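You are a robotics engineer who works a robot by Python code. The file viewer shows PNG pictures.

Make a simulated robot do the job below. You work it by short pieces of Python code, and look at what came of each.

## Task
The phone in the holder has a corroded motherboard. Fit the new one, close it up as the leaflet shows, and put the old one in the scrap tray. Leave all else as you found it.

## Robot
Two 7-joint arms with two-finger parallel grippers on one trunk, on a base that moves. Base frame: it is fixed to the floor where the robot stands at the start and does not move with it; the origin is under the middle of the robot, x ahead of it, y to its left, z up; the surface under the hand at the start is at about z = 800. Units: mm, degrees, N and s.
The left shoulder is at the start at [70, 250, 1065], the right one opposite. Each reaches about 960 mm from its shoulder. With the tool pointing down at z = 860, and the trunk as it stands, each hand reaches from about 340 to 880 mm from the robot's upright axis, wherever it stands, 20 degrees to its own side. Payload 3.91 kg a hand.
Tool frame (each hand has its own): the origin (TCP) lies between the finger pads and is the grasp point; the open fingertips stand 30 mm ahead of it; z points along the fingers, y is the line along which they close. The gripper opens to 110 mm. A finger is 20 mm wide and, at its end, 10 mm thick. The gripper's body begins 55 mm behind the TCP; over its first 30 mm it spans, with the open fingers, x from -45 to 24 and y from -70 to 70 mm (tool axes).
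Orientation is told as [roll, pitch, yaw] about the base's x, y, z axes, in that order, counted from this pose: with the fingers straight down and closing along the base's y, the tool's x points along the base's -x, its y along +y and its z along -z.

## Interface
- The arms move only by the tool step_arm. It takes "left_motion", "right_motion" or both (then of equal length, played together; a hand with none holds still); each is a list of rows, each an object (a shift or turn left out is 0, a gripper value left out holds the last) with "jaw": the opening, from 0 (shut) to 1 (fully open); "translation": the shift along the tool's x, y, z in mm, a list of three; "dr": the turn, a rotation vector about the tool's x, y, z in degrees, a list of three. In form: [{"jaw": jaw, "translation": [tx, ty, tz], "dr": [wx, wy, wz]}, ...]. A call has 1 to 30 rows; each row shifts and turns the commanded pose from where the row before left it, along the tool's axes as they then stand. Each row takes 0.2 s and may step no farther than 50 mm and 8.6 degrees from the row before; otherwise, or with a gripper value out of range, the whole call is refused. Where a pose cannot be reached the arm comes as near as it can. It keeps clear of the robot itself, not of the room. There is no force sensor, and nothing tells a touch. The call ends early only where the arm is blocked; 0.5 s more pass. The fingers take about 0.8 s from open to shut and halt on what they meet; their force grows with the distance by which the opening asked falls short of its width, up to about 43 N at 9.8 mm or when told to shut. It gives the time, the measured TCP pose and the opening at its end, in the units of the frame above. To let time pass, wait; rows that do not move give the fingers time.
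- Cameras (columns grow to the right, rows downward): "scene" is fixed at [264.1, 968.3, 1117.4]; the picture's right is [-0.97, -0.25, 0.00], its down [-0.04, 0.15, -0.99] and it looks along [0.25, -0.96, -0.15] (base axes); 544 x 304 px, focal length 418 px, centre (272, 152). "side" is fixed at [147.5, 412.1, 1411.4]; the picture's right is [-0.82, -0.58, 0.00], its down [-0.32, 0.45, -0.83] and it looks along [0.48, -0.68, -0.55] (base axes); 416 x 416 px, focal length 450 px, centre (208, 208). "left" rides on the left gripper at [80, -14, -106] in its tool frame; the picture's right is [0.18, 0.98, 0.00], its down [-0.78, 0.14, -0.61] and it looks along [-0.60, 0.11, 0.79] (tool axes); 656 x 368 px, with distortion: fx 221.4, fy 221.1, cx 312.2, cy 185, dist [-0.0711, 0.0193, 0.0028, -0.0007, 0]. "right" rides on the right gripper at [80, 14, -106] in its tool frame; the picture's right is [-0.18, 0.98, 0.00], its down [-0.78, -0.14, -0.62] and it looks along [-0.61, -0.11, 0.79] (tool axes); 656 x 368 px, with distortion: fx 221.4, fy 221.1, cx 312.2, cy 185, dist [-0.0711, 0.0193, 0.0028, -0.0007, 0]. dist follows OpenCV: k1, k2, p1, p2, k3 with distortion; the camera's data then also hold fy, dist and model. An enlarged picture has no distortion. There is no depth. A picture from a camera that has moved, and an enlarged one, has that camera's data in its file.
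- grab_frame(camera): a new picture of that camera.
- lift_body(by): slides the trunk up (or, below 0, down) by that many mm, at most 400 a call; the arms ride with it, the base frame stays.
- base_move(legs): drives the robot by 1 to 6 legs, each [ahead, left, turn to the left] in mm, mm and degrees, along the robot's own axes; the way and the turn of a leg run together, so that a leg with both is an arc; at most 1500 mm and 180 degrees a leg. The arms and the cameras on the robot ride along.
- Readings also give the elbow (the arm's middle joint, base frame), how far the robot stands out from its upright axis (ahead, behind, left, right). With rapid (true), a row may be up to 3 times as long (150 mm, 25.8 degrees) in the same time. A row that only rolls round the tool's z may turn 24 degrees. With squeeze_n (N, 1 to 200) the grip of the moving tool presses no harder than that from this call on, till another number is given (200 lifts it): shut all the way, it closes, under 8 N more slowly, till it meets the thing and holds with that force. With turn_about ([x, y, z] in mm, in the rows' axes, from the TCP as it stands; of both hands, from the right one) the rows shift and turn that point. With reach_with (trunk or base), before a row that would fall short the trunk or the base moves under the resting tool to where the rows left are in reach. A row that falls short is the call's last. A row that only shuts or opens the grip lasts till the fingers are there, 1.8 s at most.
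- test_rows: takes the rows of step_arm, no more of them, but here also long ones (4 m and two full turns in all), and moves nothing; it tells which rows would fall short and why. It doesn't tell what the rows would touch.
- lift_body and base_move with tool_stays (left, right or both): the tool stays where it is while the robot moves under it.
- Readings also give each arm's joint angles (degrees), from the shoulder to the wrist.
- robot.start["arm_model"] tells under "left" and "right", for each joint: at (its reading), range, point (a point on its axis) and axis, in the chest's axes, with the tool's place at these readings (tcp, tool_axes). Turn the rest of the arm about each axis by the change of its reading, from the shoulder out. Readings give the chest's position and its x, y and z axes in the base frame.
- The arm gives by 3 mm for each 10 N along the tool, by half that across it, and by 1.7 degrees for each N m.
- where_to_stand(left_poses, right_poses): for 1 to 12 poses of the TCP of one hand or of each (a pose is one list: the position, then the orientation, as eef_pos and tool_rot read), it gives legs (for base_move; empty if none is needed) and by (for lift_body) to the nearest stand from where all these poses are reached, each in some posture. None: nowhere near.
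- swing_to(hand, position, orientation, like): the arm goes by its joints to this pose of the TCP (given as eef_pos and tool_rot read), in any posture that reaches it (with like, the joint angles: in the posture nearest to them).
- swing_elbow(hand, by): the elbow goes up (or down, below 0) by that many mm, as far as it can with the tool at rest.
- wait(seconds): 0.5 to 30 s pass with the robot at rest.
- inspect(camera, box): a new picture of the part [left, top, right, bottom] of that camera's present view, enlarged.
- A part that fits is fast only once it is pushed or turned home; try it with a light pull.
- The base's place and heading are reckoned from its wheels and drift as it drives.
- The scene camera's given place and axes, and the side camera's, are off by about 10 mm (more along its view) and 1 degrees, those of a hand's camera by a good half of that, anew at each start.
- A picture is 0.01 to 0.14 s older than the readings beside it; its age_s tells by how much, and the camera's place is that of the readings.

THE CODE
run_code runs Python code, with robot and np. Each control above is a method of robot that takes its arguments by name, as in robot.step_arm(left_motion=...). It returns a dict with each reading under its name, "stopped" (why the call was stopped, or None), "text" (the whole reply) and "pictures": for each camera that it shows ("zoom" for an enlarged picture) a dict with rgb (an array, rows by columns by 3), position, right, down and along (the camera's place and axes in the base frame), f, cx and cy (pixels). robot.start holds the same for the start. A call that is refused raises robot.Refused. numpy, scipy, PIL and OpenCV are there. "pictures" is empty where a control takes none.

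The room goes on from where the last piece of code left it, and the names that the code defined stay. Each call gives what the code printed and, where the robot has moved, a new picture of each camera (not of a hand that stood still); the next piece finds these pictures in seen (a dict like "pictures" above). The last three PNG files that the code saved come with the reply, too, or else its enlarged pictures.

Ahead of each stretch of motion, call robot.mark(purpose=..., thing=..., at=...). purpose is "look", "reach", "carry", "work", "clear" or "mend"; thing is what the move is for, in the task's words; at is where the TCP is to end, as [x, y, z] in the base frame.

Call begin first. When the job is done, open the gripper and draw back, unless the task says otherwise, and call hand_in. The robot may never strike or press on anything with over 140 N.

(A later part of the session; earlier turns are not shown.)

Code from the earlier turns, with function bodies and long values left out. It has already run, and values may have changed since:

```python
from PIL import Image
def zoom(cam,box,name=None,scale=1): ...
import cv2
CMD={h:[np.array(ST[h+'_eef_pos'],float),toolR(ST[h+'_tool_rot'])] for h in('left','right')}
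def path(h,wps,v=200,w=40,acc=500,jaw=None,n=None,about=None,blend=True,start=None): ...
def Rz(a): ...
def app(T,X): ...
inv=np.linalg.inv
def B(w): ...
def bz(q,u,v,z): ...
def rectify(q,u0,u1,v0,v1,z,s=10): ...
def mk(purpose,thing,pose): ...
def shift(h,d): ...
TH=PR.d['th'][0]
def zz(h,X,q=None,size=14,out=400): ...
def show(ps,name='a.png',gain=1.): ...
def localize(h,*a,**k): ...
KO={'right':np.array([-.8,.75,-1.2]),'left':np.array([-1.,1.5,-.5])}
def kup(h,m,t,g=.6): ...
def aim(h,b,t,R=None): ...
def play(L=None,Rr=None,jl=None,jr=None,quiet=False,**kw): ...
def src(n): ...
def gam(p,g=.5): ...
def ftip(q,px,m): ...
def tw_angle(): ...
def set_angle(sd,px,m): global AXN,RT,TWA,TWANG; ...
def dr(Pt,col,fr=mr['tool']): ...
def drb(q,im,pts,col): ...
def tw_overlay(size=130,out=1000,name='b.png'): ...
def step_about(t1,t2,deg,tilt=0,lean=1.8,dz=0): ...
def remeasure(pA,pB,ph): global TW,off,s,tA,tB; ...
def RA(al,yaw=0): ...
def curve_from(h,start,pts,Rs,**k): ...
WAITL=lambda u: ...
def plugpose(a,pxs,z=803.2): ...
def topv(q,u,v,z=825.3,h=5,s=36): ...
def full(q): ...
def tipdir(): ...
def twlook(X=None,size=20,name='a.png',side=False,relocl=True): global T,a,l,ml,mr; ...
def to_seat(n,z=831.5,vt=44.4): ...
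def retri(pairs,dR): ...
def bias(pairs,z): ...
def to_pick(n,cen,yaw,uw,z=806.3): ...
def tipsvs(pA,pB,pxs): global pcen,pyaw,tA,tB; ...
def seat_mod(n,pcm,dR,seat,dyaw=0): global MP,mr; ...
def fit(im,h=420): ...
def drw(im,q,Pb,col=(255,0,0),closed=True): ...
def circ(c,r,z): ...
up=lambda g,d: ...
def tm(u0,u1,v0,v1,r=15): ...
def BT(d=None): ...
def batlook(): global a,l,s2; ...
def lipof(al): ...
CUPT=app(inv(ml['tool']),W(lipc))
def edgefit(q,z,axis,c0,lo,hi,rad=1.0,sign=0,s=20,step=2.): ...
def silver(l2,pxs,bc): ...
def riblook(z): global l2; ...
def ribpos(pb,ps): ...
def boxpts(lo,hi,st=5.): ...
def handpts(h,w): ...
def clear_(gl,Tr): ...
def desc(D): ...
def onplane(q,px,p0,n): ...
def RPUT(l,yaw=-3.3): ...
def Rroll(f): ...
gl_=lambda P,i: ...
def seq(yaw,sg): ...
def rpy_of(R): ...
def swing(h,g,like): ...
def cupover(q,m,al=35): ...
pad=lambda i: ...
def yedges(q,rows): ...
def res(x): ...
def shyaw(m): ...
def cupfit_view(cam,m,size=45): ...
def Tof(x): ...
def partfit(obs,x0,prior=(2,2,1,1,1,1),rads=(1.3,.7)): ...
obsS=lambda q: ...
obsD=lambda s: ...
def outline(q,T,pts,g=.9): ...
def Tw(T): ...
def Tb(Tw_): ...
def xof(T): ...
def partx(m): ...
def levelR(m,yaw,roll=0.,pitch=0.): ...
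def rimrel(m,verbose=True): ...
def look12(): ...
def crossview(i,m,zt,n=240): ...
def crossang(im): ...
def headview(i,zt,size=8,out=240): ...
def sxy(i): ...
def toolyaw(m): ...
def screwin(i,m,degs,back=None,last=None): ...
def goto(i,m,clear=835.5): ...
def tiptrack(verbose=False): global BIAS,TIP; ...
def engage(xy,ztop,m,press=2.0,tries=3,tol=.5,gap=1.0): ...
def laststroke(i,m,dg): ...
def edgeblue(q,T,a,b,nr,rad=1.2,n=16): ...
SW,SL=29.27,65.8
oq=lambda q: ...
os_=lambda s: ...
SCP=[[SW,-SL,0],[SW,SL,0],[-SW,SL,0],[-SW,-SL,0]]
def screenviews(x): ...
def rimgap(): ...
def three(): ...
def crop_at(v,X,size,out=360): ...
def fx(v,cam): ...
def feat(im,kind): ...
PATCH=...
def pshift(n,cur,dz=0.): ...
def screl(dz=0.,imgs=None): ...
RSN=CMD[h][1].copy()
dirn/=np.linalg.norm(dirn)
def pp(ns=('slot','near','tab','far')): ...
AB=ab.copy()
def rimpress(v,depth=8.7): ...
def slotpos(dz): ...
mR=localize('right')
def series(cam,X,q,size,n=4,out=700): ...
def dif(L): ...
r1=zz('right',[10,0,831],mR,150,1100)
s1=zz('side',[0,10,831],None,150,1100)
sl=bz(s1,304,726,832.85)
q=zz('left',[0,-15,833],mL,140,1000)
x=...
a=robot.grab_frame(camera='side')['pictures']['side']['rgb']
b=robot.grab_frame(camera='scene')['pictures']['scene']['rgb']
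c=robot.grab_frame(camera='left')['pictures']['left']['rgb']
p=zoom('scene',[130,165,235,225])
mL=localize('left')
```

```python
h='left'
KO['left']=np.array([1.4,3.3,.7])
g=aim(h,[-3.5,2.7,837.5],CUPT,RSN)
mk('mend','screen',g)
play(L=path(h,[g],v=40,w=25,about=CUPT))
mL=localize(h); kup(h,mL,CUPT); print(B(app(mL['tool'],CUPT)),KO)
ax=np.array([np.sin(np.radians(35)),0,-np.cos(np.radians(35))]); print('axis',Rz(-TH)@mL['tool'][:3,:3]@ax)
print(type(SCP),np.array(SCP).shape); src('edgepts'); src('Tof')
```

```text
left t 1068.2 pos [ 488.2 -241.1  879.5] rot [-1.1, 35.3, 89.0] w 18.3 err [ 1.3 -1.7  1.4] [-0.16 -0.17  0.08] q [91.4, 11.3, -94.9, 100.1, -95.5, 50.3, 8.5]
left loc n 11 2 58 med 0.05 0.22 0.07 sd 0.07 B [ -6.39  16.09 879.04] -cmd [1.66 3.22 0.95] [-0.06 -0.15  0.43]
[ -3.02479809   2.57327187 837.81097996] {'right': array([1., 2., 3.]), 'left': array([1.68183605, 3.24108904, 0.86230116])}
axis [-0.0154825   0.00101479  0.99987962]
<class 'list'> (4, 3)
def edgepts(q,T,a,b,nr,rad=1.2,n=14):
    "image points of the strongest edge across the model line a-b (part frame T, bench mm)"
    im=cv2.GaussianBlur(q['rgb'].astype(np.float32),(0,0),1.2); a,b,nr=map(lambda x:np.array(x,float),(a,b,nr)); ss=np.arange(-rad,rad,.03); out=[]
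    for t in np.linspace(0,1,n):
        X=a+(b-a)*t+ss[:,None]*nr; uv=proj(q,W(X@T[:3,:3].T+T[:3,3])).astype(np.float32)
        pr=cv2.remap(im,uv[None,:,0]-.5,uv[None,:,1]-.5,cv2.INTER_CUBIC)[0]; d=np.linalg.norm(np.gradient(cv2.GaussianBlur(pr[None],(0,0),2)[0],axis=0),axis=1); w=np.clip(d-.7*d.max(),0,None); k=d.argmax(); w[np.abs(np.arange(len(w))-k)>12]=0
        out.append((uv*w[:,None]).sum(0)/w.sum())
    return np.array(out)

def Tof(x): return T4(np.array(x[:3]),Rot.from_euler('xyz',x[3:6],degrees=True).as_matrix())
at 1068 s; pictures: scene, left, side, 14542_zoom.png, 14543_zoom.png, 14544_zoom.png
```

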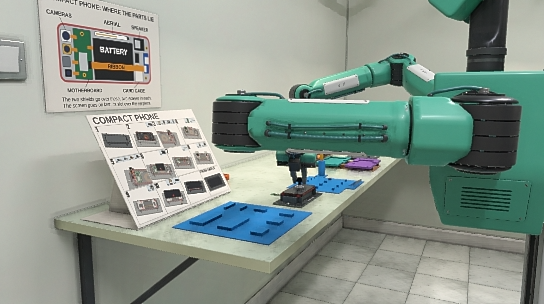

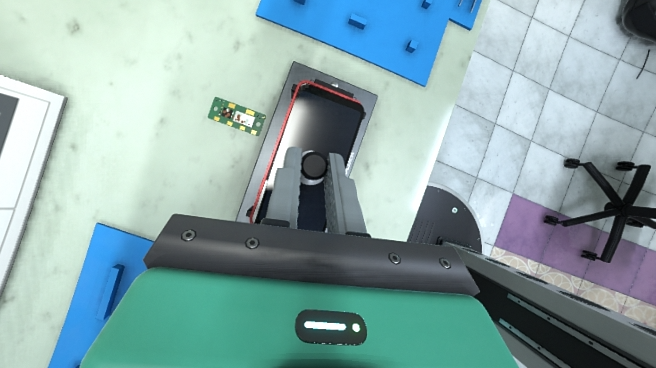

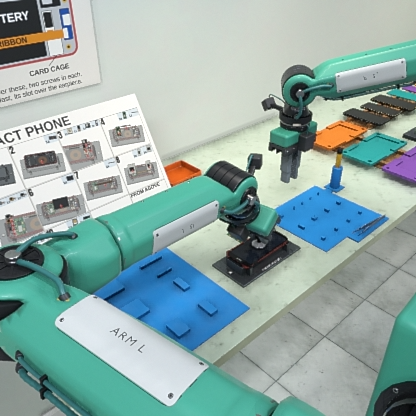

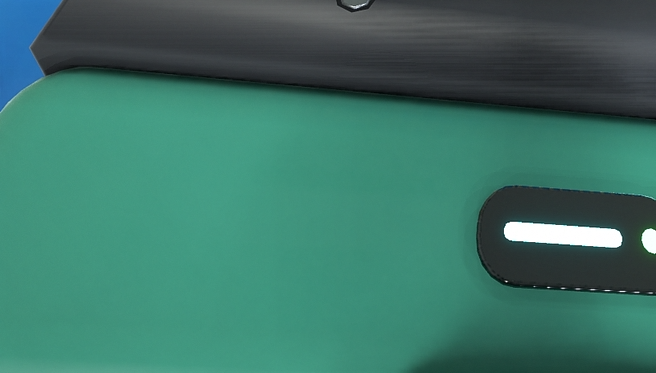

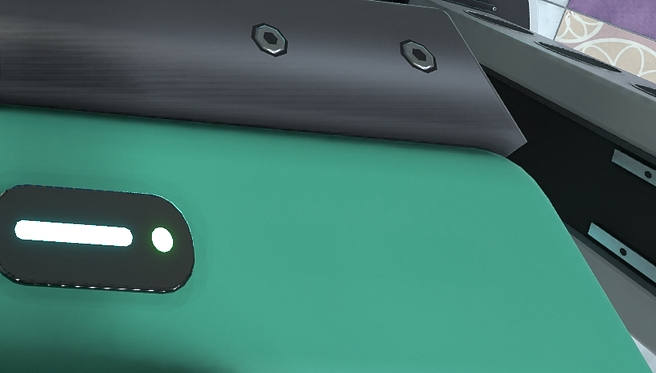

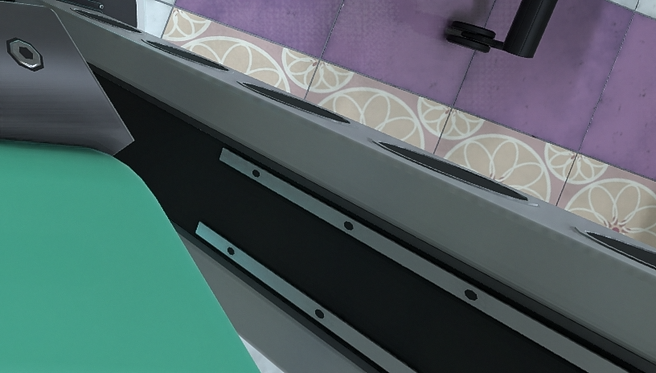

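```python
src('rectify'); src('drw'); print(SCP)
x=np.array([-3.5,2.7,832.8,0,0,1.]); T=Tof(x)
qs=[zz('left',[0,-52,832],mL,75,640),zz('side',[0,0,832],None,150,640)]
q2=[zz('right',[0,0,832],mR,150,640),zz('left',[25,20,832],mL,75,640)]
Image.fromarray(np.concatenate([np.concatenate([outline(q,T,SCP+[SCP[0]]) for q in qs],1),np.concatenate([outline(q,T,SCP+[SCP[0]]) for q in q2],1)])).save('a.png')
```

```text
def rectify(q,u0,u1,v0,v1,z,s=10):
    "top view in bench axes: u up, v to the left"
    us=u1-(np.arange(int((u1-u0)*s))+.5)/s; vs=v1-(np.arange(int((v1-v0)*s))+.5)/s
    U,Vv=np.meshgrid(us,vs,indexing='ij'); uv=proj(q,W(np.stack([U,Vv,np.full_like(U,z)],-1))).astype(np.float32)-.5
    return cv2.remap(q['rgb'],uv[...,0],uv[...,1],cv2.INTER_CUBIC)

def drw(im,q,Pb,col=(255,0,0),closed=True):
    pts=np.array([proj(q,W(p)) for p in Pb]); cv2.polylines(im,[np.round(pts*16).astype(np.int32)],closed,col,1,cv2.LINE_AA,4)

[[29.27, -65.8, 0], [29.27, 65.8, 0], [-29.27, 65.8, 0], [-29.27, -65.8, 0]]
at 1068 s; pictures: a.png
```

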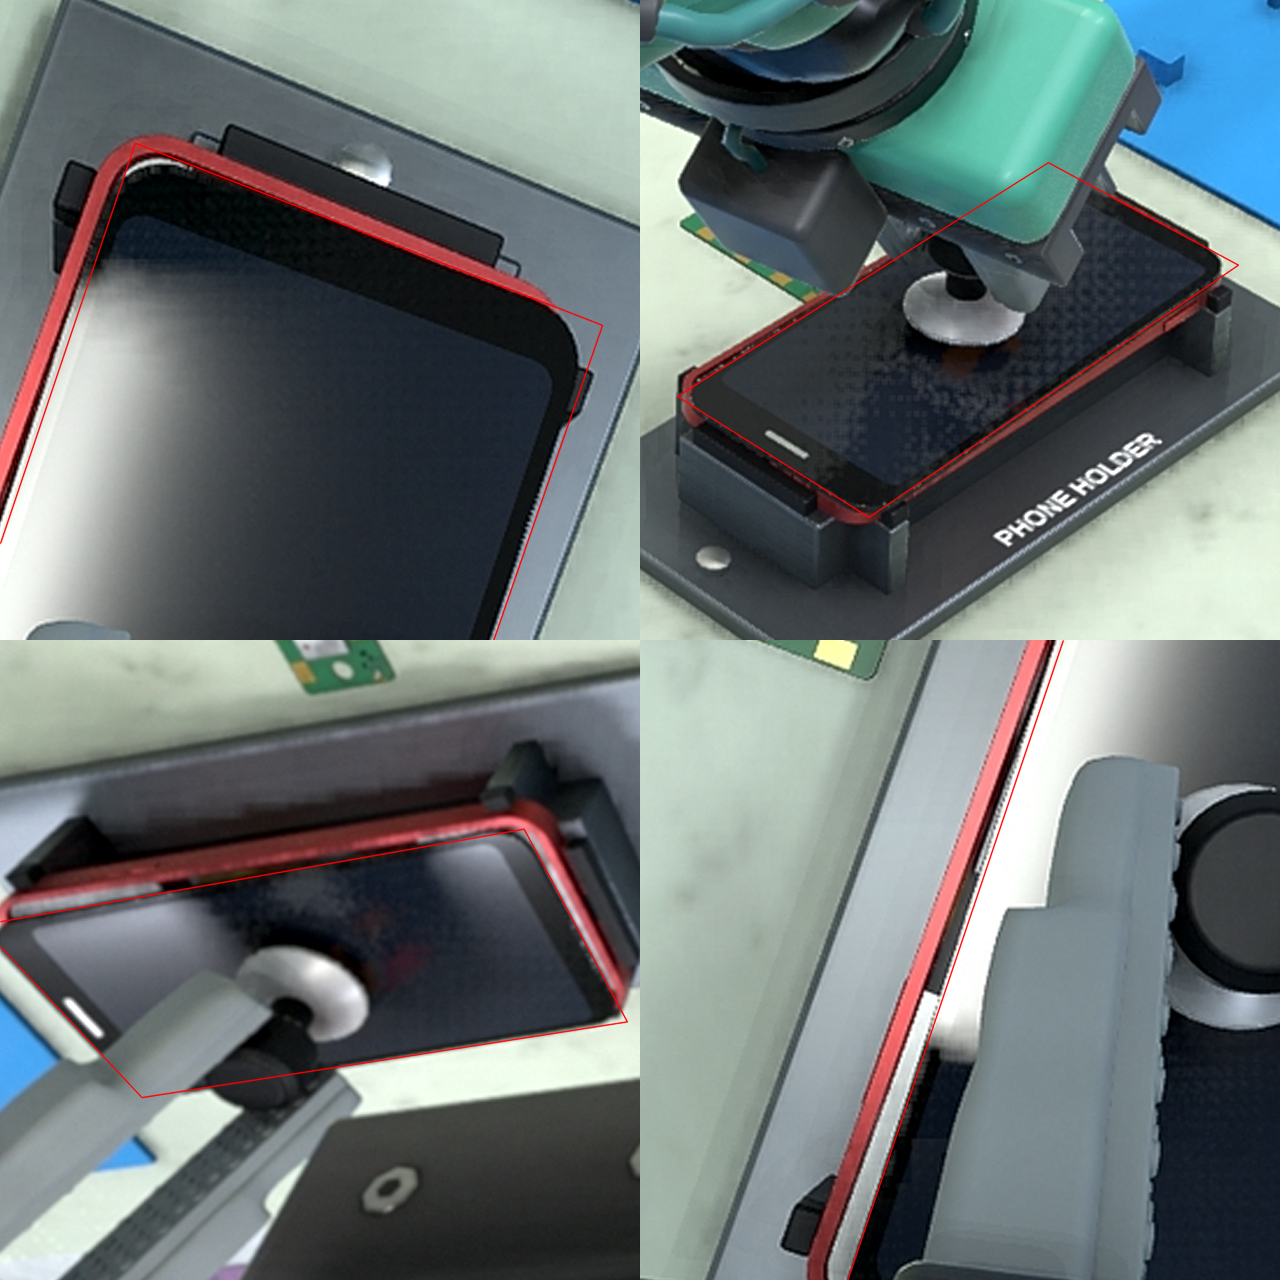

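```python
h='left'
c=B(app(mL['tool'],CUPT))
g=shift(h,[-.1,.1,832.8-5.8-c[2]])
mk('mend','screen',g)
play(L=path(h,[g],v=18,acc=200)+[g])
mL=localize(h); print(B(app(mL['tool'],CUPT)))
a=rectify(mL,-40,40,-75,-20,832.8,10); b=rectify(mL,-40,40,10,65,832.8,10)
Image.fromarray(np.concatenate([gam(dict(rgb=b),.7),gam(dict(rgb=a),.7)],1)).save('a.png')
```

```text
left t 1069.4 pos [ 487.5 -238.8  874.2] rot [-1.2, 35.7, 89.0] w 18.3 err [0.7 0.5 6.9] [-0.56 -0.25  0.14] q [90.7, 11.4, -95.1, 100.1, -96.1, 49.6, 8.3]
left loc n 10 2 57 med 0.05 0.24 0.24 sd 0.09 B [ -6.8   16.96 874.45] -cmd [1.33 4.01 7.18] [-0.5  -0.29  0.39]
[ -3.34413676   3.12117782 833.33184452]
at 1074 s; pictures: scene, left, side, a.png
```

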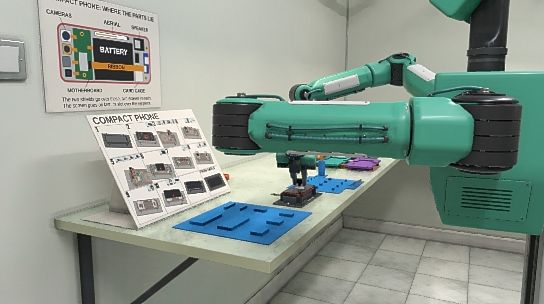

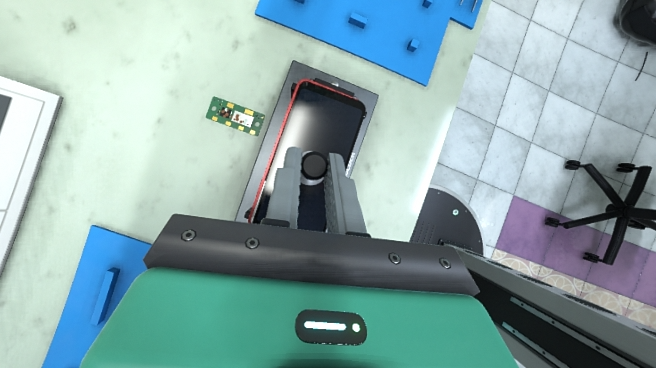

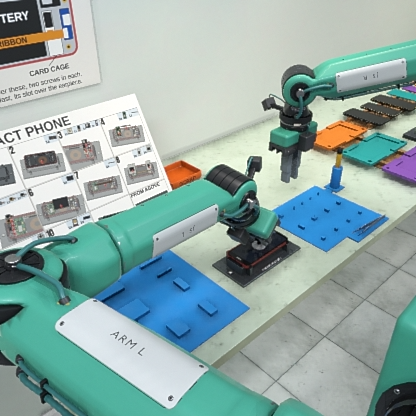

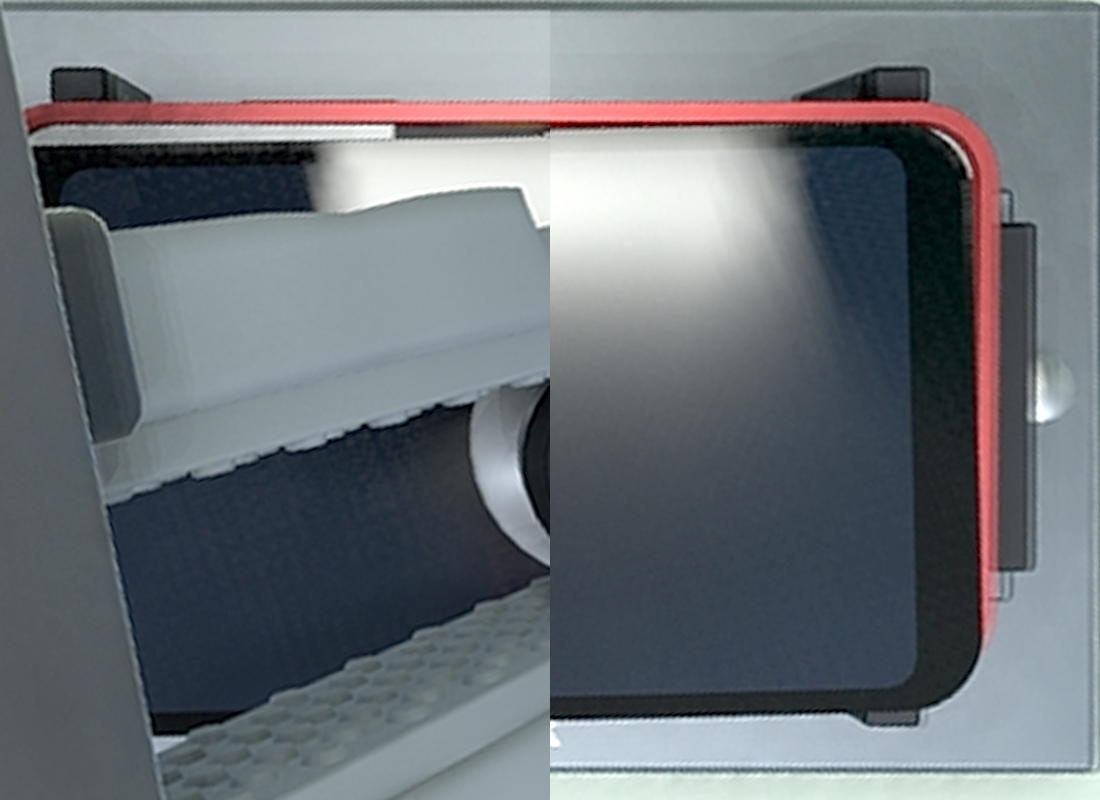

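```python
h='left'
x=np.array([-2.77,2.9,832.9,0,0,1.12]); PIT=inv(mL['tool'])@Tw(Tof(x)); SCT=PIT[:3,3].copy(); print(SCT,CUPT)
Rg=Rz(-1.12)@CMD[h][1]
g1=shift(h,[0,0,5.8+3.5]); g2=aim(h,[.3,.3,837.5],SCT,Rg)
mk('mend','screen',g2)
play(L=path(h,[g1,g2],v=16,acc=150,about=SCT))
mL=localize(h); print(partx(mL).round(2)); kup(h,mL,SCT); print(KO)
z=partx(mL)[2]
a=rectify(mL,-40,40,-75,-20,z,10); b=rectify(mL,-40,40,10,65,z,10)
Image.fromarray(np.concatenate([gam(dict(rgb=b),.7),gam(dict(rgb=a),.7)],1)).save('a.png')
Image.fromarray(np.concatenate([gam(q,.7) for q in three()],1)).save('b.png')
```

```text
[-12.3895037   -0.51219929  42.26695019] [-12.40107703   0.          41.71689539]
left t 1076.2 pos [ 490.3 -242.7  878.3] rot [-0.8, 35.0, 88.2] w 18.3 err [ 0.6 -0.7 -0. ] [0.14 0.09 0.19] q [91.0, 10.9, -94.4, 98.9, -94.0, 50.7, 5.9]
left loc n 14 0 60 med 0.03 None 0.09 sd 0.08 B [ -3.08  14.4  879.13] -cmd [1.75 3.51 0.8 ] [0.08 0.09 0.48]
[  0.45   0.71 837.42   0.59   0.35   0.14]
{'right': array([1., 2., 3.]), 'left': array([1.75150269, 3.4523803 , 0.81200031])}
at 1077 s; pictures: scene, left, side, a.png, b.png
```

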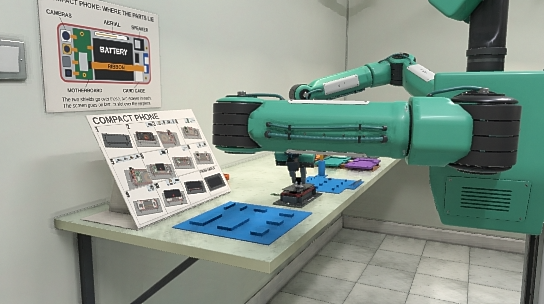

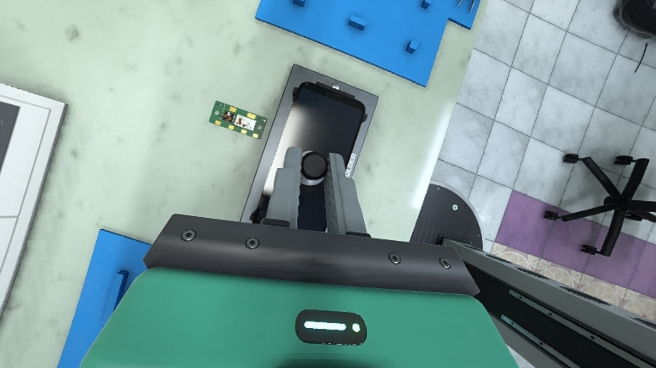

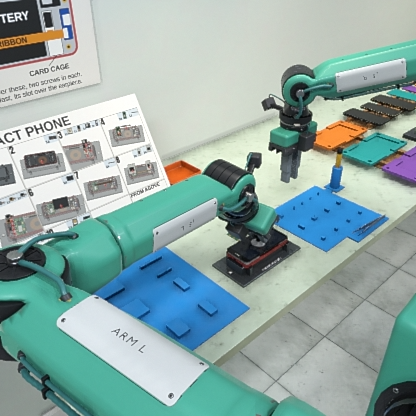

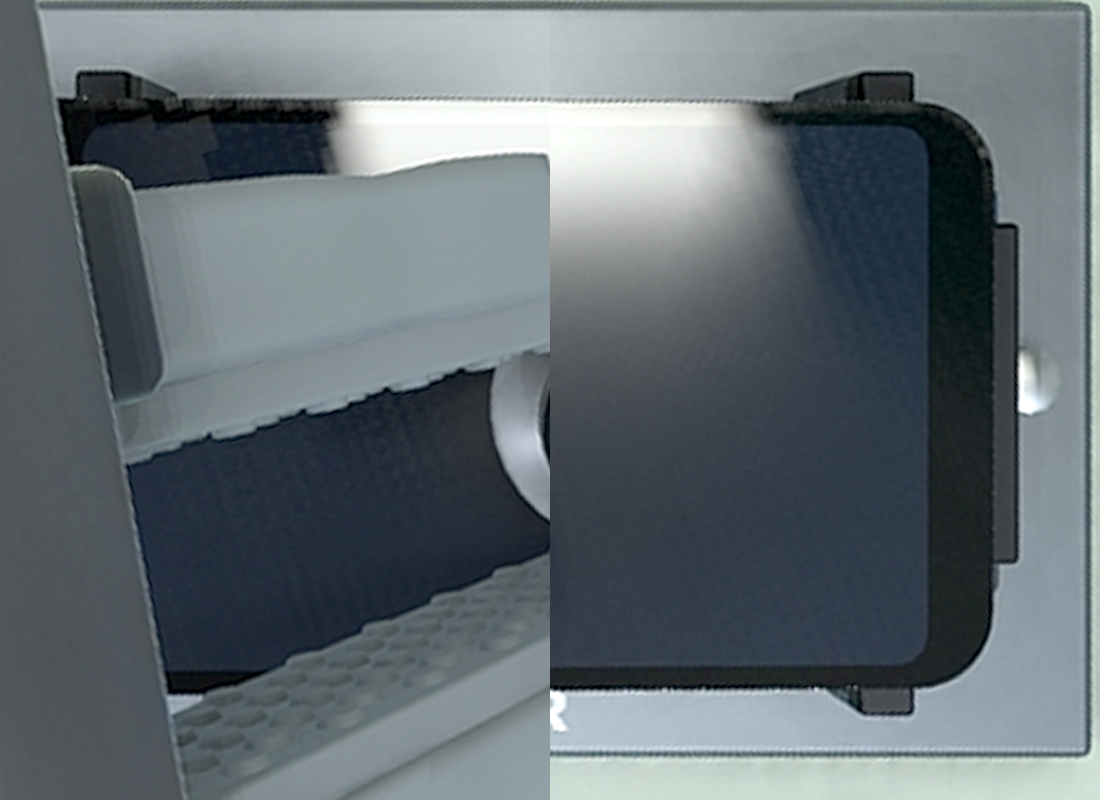

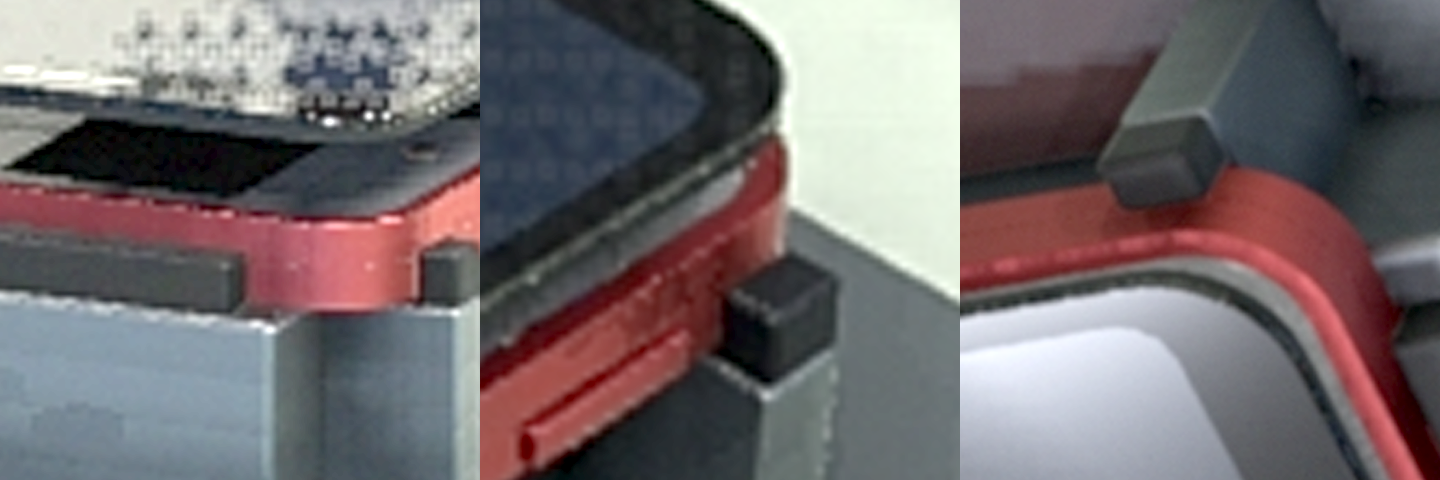

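```python
x0=partx(mL)
qR=zz('right',[0,-20,837],mR,110,900)
obs=[(mL,[27.05,-53,0],[27.05,-45,0],[1,0,0],.1),(mL,[-27.05,-53,0],[-27.05,-25,0],[1,0,0],.1),(mL,[-27.05,38,0],[-27.05,45,0],[1,0,0],.15),
     (mL,[SW,-40,0],[SW,-20,0],[1,0,0],.15),(mL,[SW,35,0],[SW,44,0],[1,0,0],.15),(mL,[-SW,-45,0],[-SW,-25,0],[1,0,0],.15),(mL,[-SW,42,0],[-SW,47,0],[1,0,0],.15),
     (mL,[-20,-59.15,0],[20,-59.15,0],[0,1,0],.1),(mL,[-18,-SL,0],[18,-SL,0],[0,1,0],.15),
     (qR,[27.05,-53,0],[27.05,-30,0],[1,0,0],.2),(qR,[-20,-59.15,0],[20,-59.15,0],[0,1,0],.2)]
x=partfit(obs,x0,prior=(1,1,.5,.5,.5,.5),rads=(1.0,.6)); print(x0.round(2), B(mL['position']).round(1))
T=Tof(x); DS=[[27.05,-59.15,0],[27.05,56,0],[-27.05,56,0],[-27.05,-59.15,0]]
ims=[outline(q,T,DS) for q in (zz('right',[0,0,837],mR,150,640),zz('side',[0,0,837],None,150,640))]
Image.fromarray(np.concatenate(ims,1)).save('a.png')
for dz in (x[2]-832.8,): screl(dz)
```

```text
fit [  0.45   1.03 838.93   2.12  -0.53  -0.14] [0.02, 0.04, 0.07, -0.04, 0.01, -0.13, -0.06, 0.03, -0.0, -0.16, -0.06]
[  0.45   0.71 837.42   0.59   0.35   0.14] [  13.     9.4 1017.6]
Traceback (most recent call last):
  File "code564", line 11, in <module>
    for dz in (x[2]-832.8,): screl(dz)
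                             ~~~~~^^^^
  File "code533", line 13, in screl
    d={n:pshift(n,zz('side',PATCH[n][0],None,PATCH[n][1],280),dz if n in('slot','far') else 0) for n in PATCH}
         ~~~~~~^^^^^^^^^^^^^^^^^^^^^^^^^^^^^^^^^^^^^^^^^^^^^^^^^^^^^^^^^^^^^^^^^^^^^^^^^^^^^^^
  File "code533", line 10, in pshift
    sub=lambda l,c,r_:.5*(l-r_)/(l-2*c+r_); dx=ix-30+sub(*r[iy,ix-1:ix+2]); dy=iy-30+sub(*r[iy-1:iy+2,ix]); c=np.array([(x0+x1)/2,(y0+y1)/2])
                                                     ~~~^^^^^^^^^^^^^^^^^^
TypeError: pshift.<locals>.<lambda>() missing 3 required positional arguments: 'l', 'c', and 'r_'
at 1077 s; pictures: a.png
```

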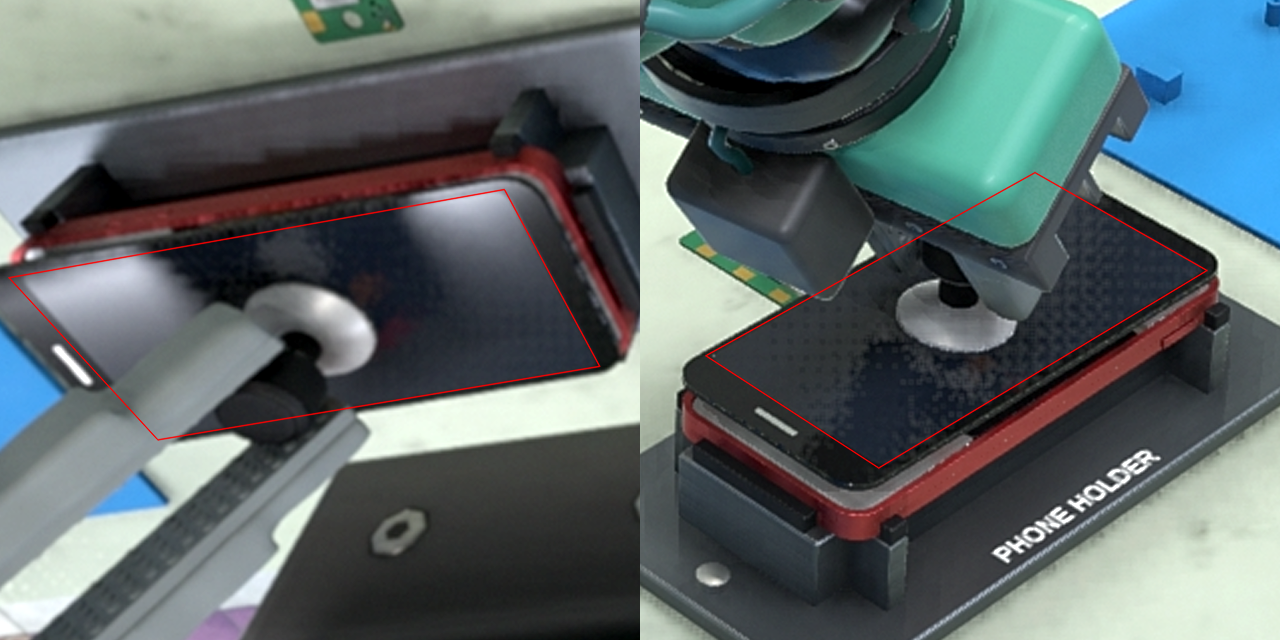

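```python
T=Tof(x); SLOT=np.array([0.1,60.75,0]); ps=T[:3,:3]@SLOT+T[:3,3]; print(ps)
qs=[zz('side',ps,None,26,420),zz('right',ps,mR,26,420),zz('scene',ps,None,40,420)]
sl=[[-6,60.75,0],[6.2,60.75,0]]
ims=[]
for q in qs:
    im=outline(q,T,sl); drw(im,q,np.array(SCP)@T[:3,:3].T+T[:3,3],(0,255,0)); ims.append(im)
qs2=[zz('side',[-25,-60,836],None,26,420),zz('right',[25,-60,836],mR,26,420),zz('scene',[-25,-60,836],None,40,420)]
ims2=[]
for q in qs2:
    im=outline(q,T,DS); drw(im,q,np.array(SCP)@T[:3,:3].T+T[:3,3],(0,255,0)); ims2.append(im)
Image.fromarray(np.concatenate([np.concatenate(ims,1),np.concatenate(ims2,1)])).save('a.png')
```

```text
[  0.68072676  61.73464077 841.17445198]
at 1077 s; pictures: a.png
```

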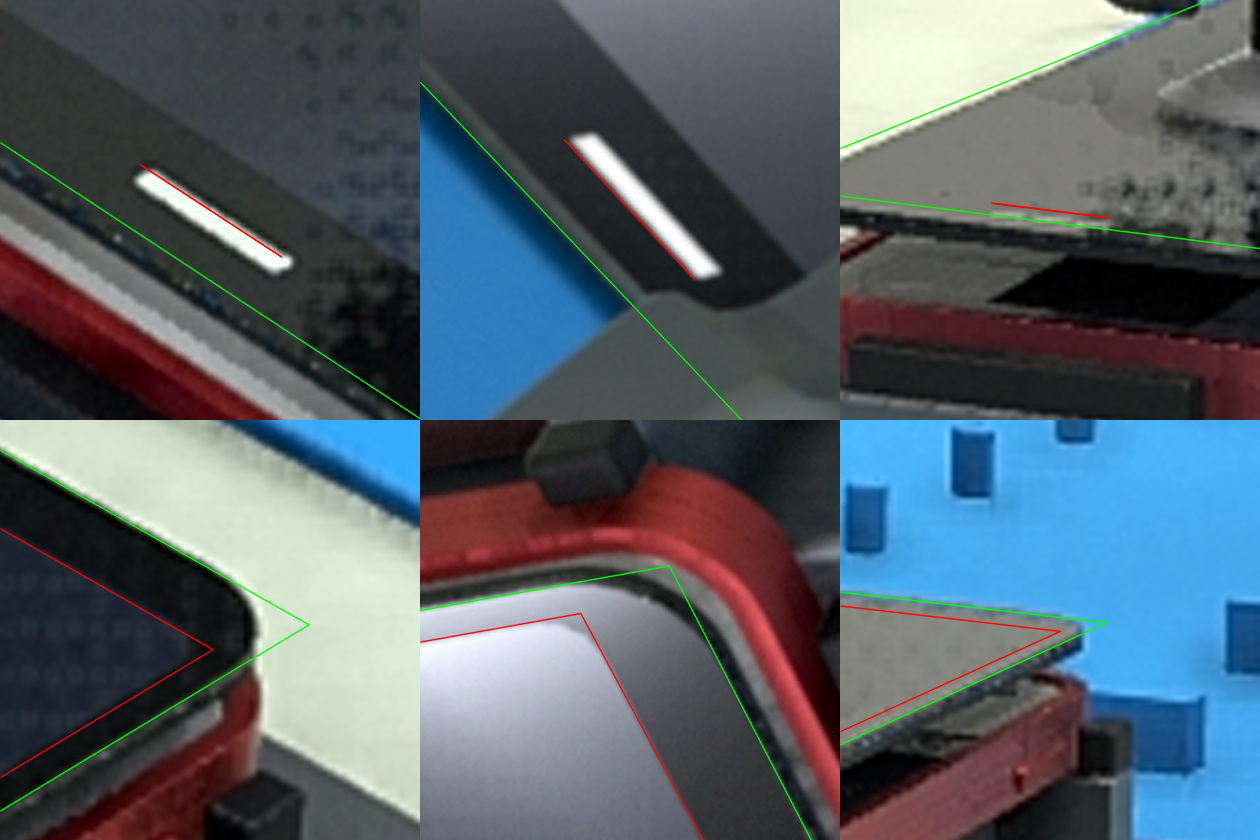

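```python
h='left'
x=np.array([.45,1.05,838.5,1.8,-.35,-.1]); PIT=inv(mL['tool'])@Tw(Tof(x)); SCT=PIT[:3,3].copy()
Rg=levelR(mL,0.,.3,0.)
kup(h,mL,SCT,.8)
g1=aim(h,[.5,.05,834.8],SCT,Rg); g2=aim(h,[.5,.05,832.2],SCT,Rg)
mk('carry','screen',g2)
play(L=path(h,[g1,g2],v=9,w=6,acc=100,about=SCT)+[g2])
mL=localize(h); print(partx(mL).round(2))
try: screl(0)
except Exception as e: pp()
a=rectify(mL,-40,40,-75,-20,832.8,10); b=rectify(mL,-40,40,10,65,832.8,10)
Image.fromarray(np.concatenate([gam(dict(rgb=b),.7),gam(dict(rgb=a),.7)],1)).save('a.png')
Image.fromarray(np.concatenate([gam(q,.7) for q in three()],1)).save('b.png')
```

```text
left t 1078.2 pos [ 490.  -243.2  873.3] rot [-0.6, 36.9, 88.3] w 18.4 err [ 0.1 -1.2  1.6] [-0.37 -0.28  0.1 ] q [89.7, 11.6, -94.4, 99.1, -95.0, 48.8, 5.7]
left loc n 14 0 59 med 0.04 None 0.14 sd 0.07 B [ -2.99  15.05 874.85] -cmd [1.59 4.13 3.17] [-0.09 -0.23  0.36]
[  0.54   0.54 834.61   0.15  -0.38  -0.13]
{'slot': None, 'near': ([0.53, -0.24], 0.997), 'tab': ([0.22, 0.02], 0.999), 'far': ([0.55, 0.59], 0.983)}
at 1090 s; pictures: scene, left, side, a.png, b.png
```

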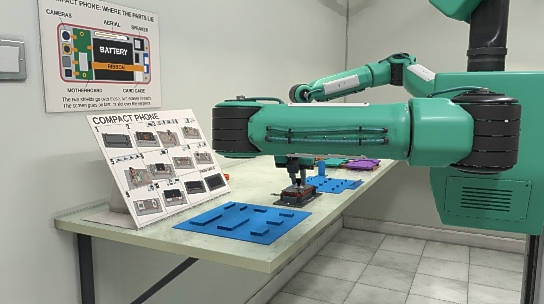

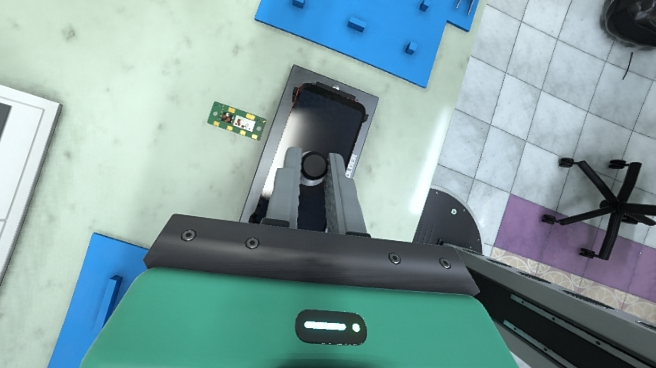

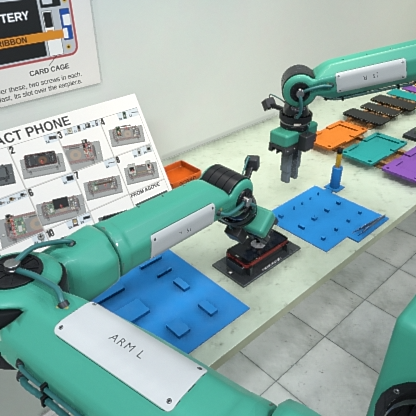

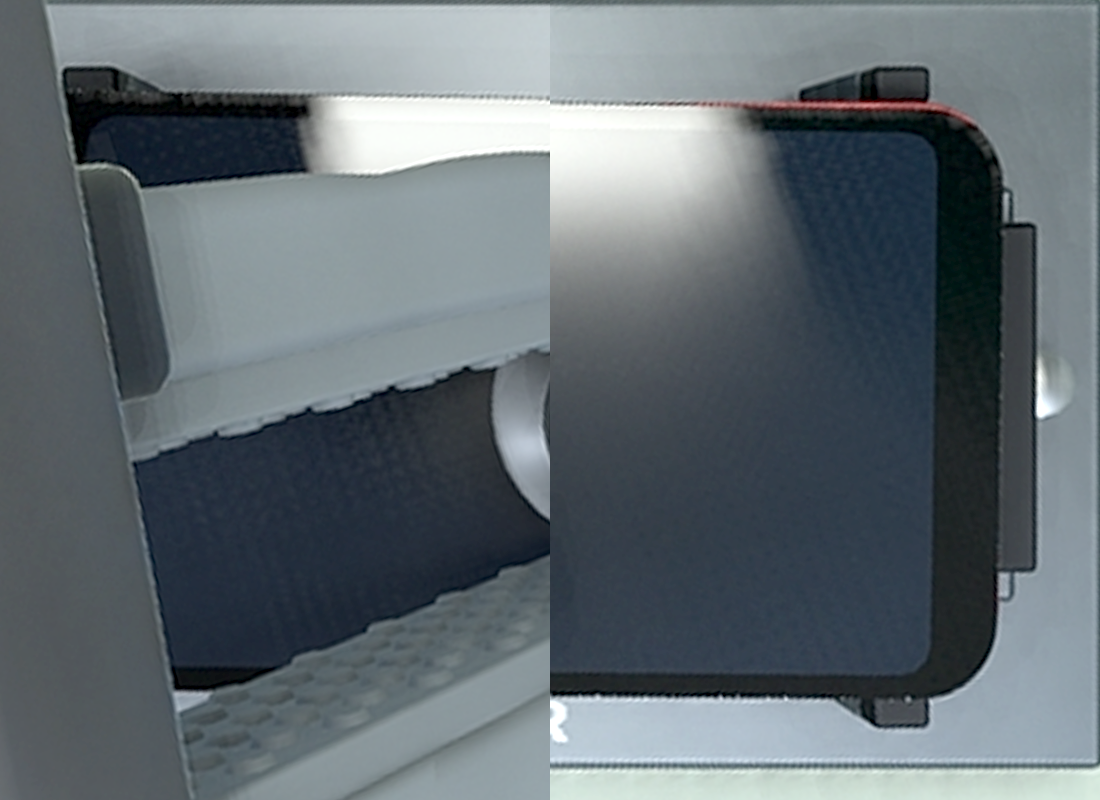

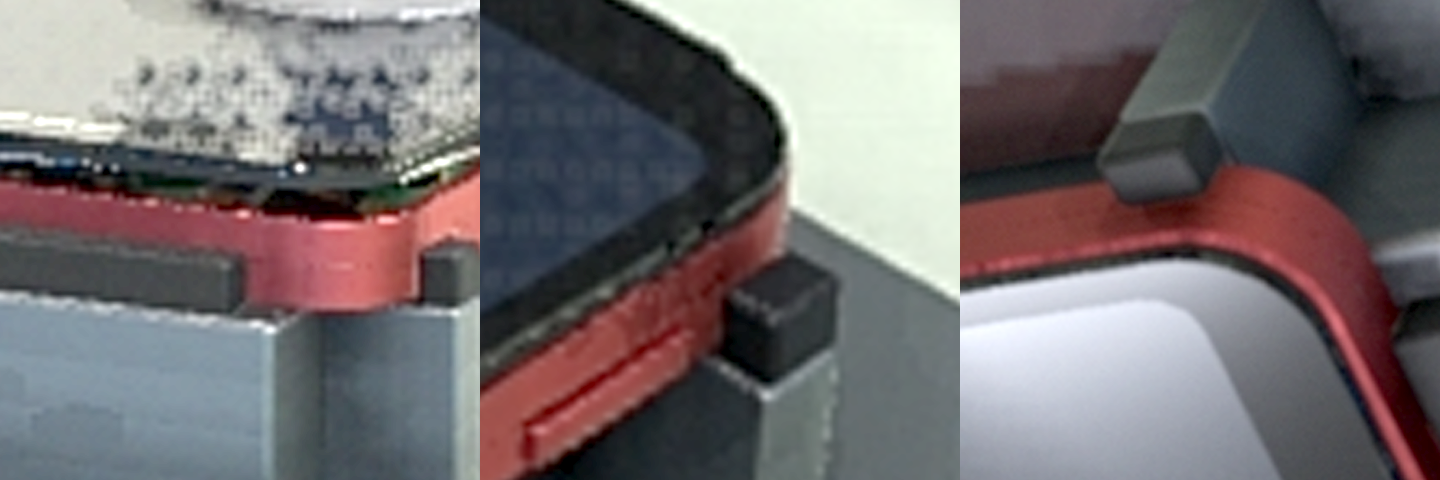

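```python
ims=[gam(zz('scene',p,None,s,640),.7) for p,s in(([0,64,830],70),([-29,-20,830],50))]
ims2=[gam(zz('side',p,None,s,640),.7) for p,s in(([-5,60,830],60),([-29,-20,830],90))]
Image.fromarray(np.concatenate([np.concatenate(ims,1),np.concatenate(ims2,1)])).save('a.png')
ims=[gam(zz('right',p,mR,s,640),.7) for p,s in(([25,40,830],60),([15,-45,830],70))]
Image.fromarray(np.concatenate(ims,1)).save('b.png')
x0=partx(mL); qR=zz('right',[0,-20,835],mR,110,900)
obs=[(mL,[27.05,-53,0],[27.05,-45,0],[1,0,0],.1),(mL,[-27.05,-53,0],[-27.05,-25,0],[1,0,0],.1),(mL,[-27.05,38,0],[-27.05,45,0],[1,0,0],.15),
     (mL,[SW,-40,0],[SW,-20,0],[1,0,0],.15),(mL,[SW,35,0],[SW,44,0],[1,0,0],.15),(mL,[-SW,-45,0],[-SW,-25,0],[1,0,0],.15),
     (mL,[-20,-59.15,0],[20,-59.15,0],[0,1,0],.1),(mL,[-18,-SL,0],[18,-SL,0],[0,1,0],.15),
     (qR,[27.05,-53,0],[27.05,-30,0],[1,0,0],.2),(qR,[-20,-59.15,0],[20,-59.15,0],[0,1,0],.2)]
x=partfit(obs,x0+[0,0,0,0,0,-.6],prior=(1,1,1,1,1,1),rads=(1.0,.6))
```

```text
fit [  0.45   0.93 835.04   1.63  -0.14  -0.88] [0.01, 0.04, 0.01, -0.03, 0.01, -0.12, 0.01, -0.01, -0.05, -0.04]
at 1097 s; pictures: a.png, b.png
```

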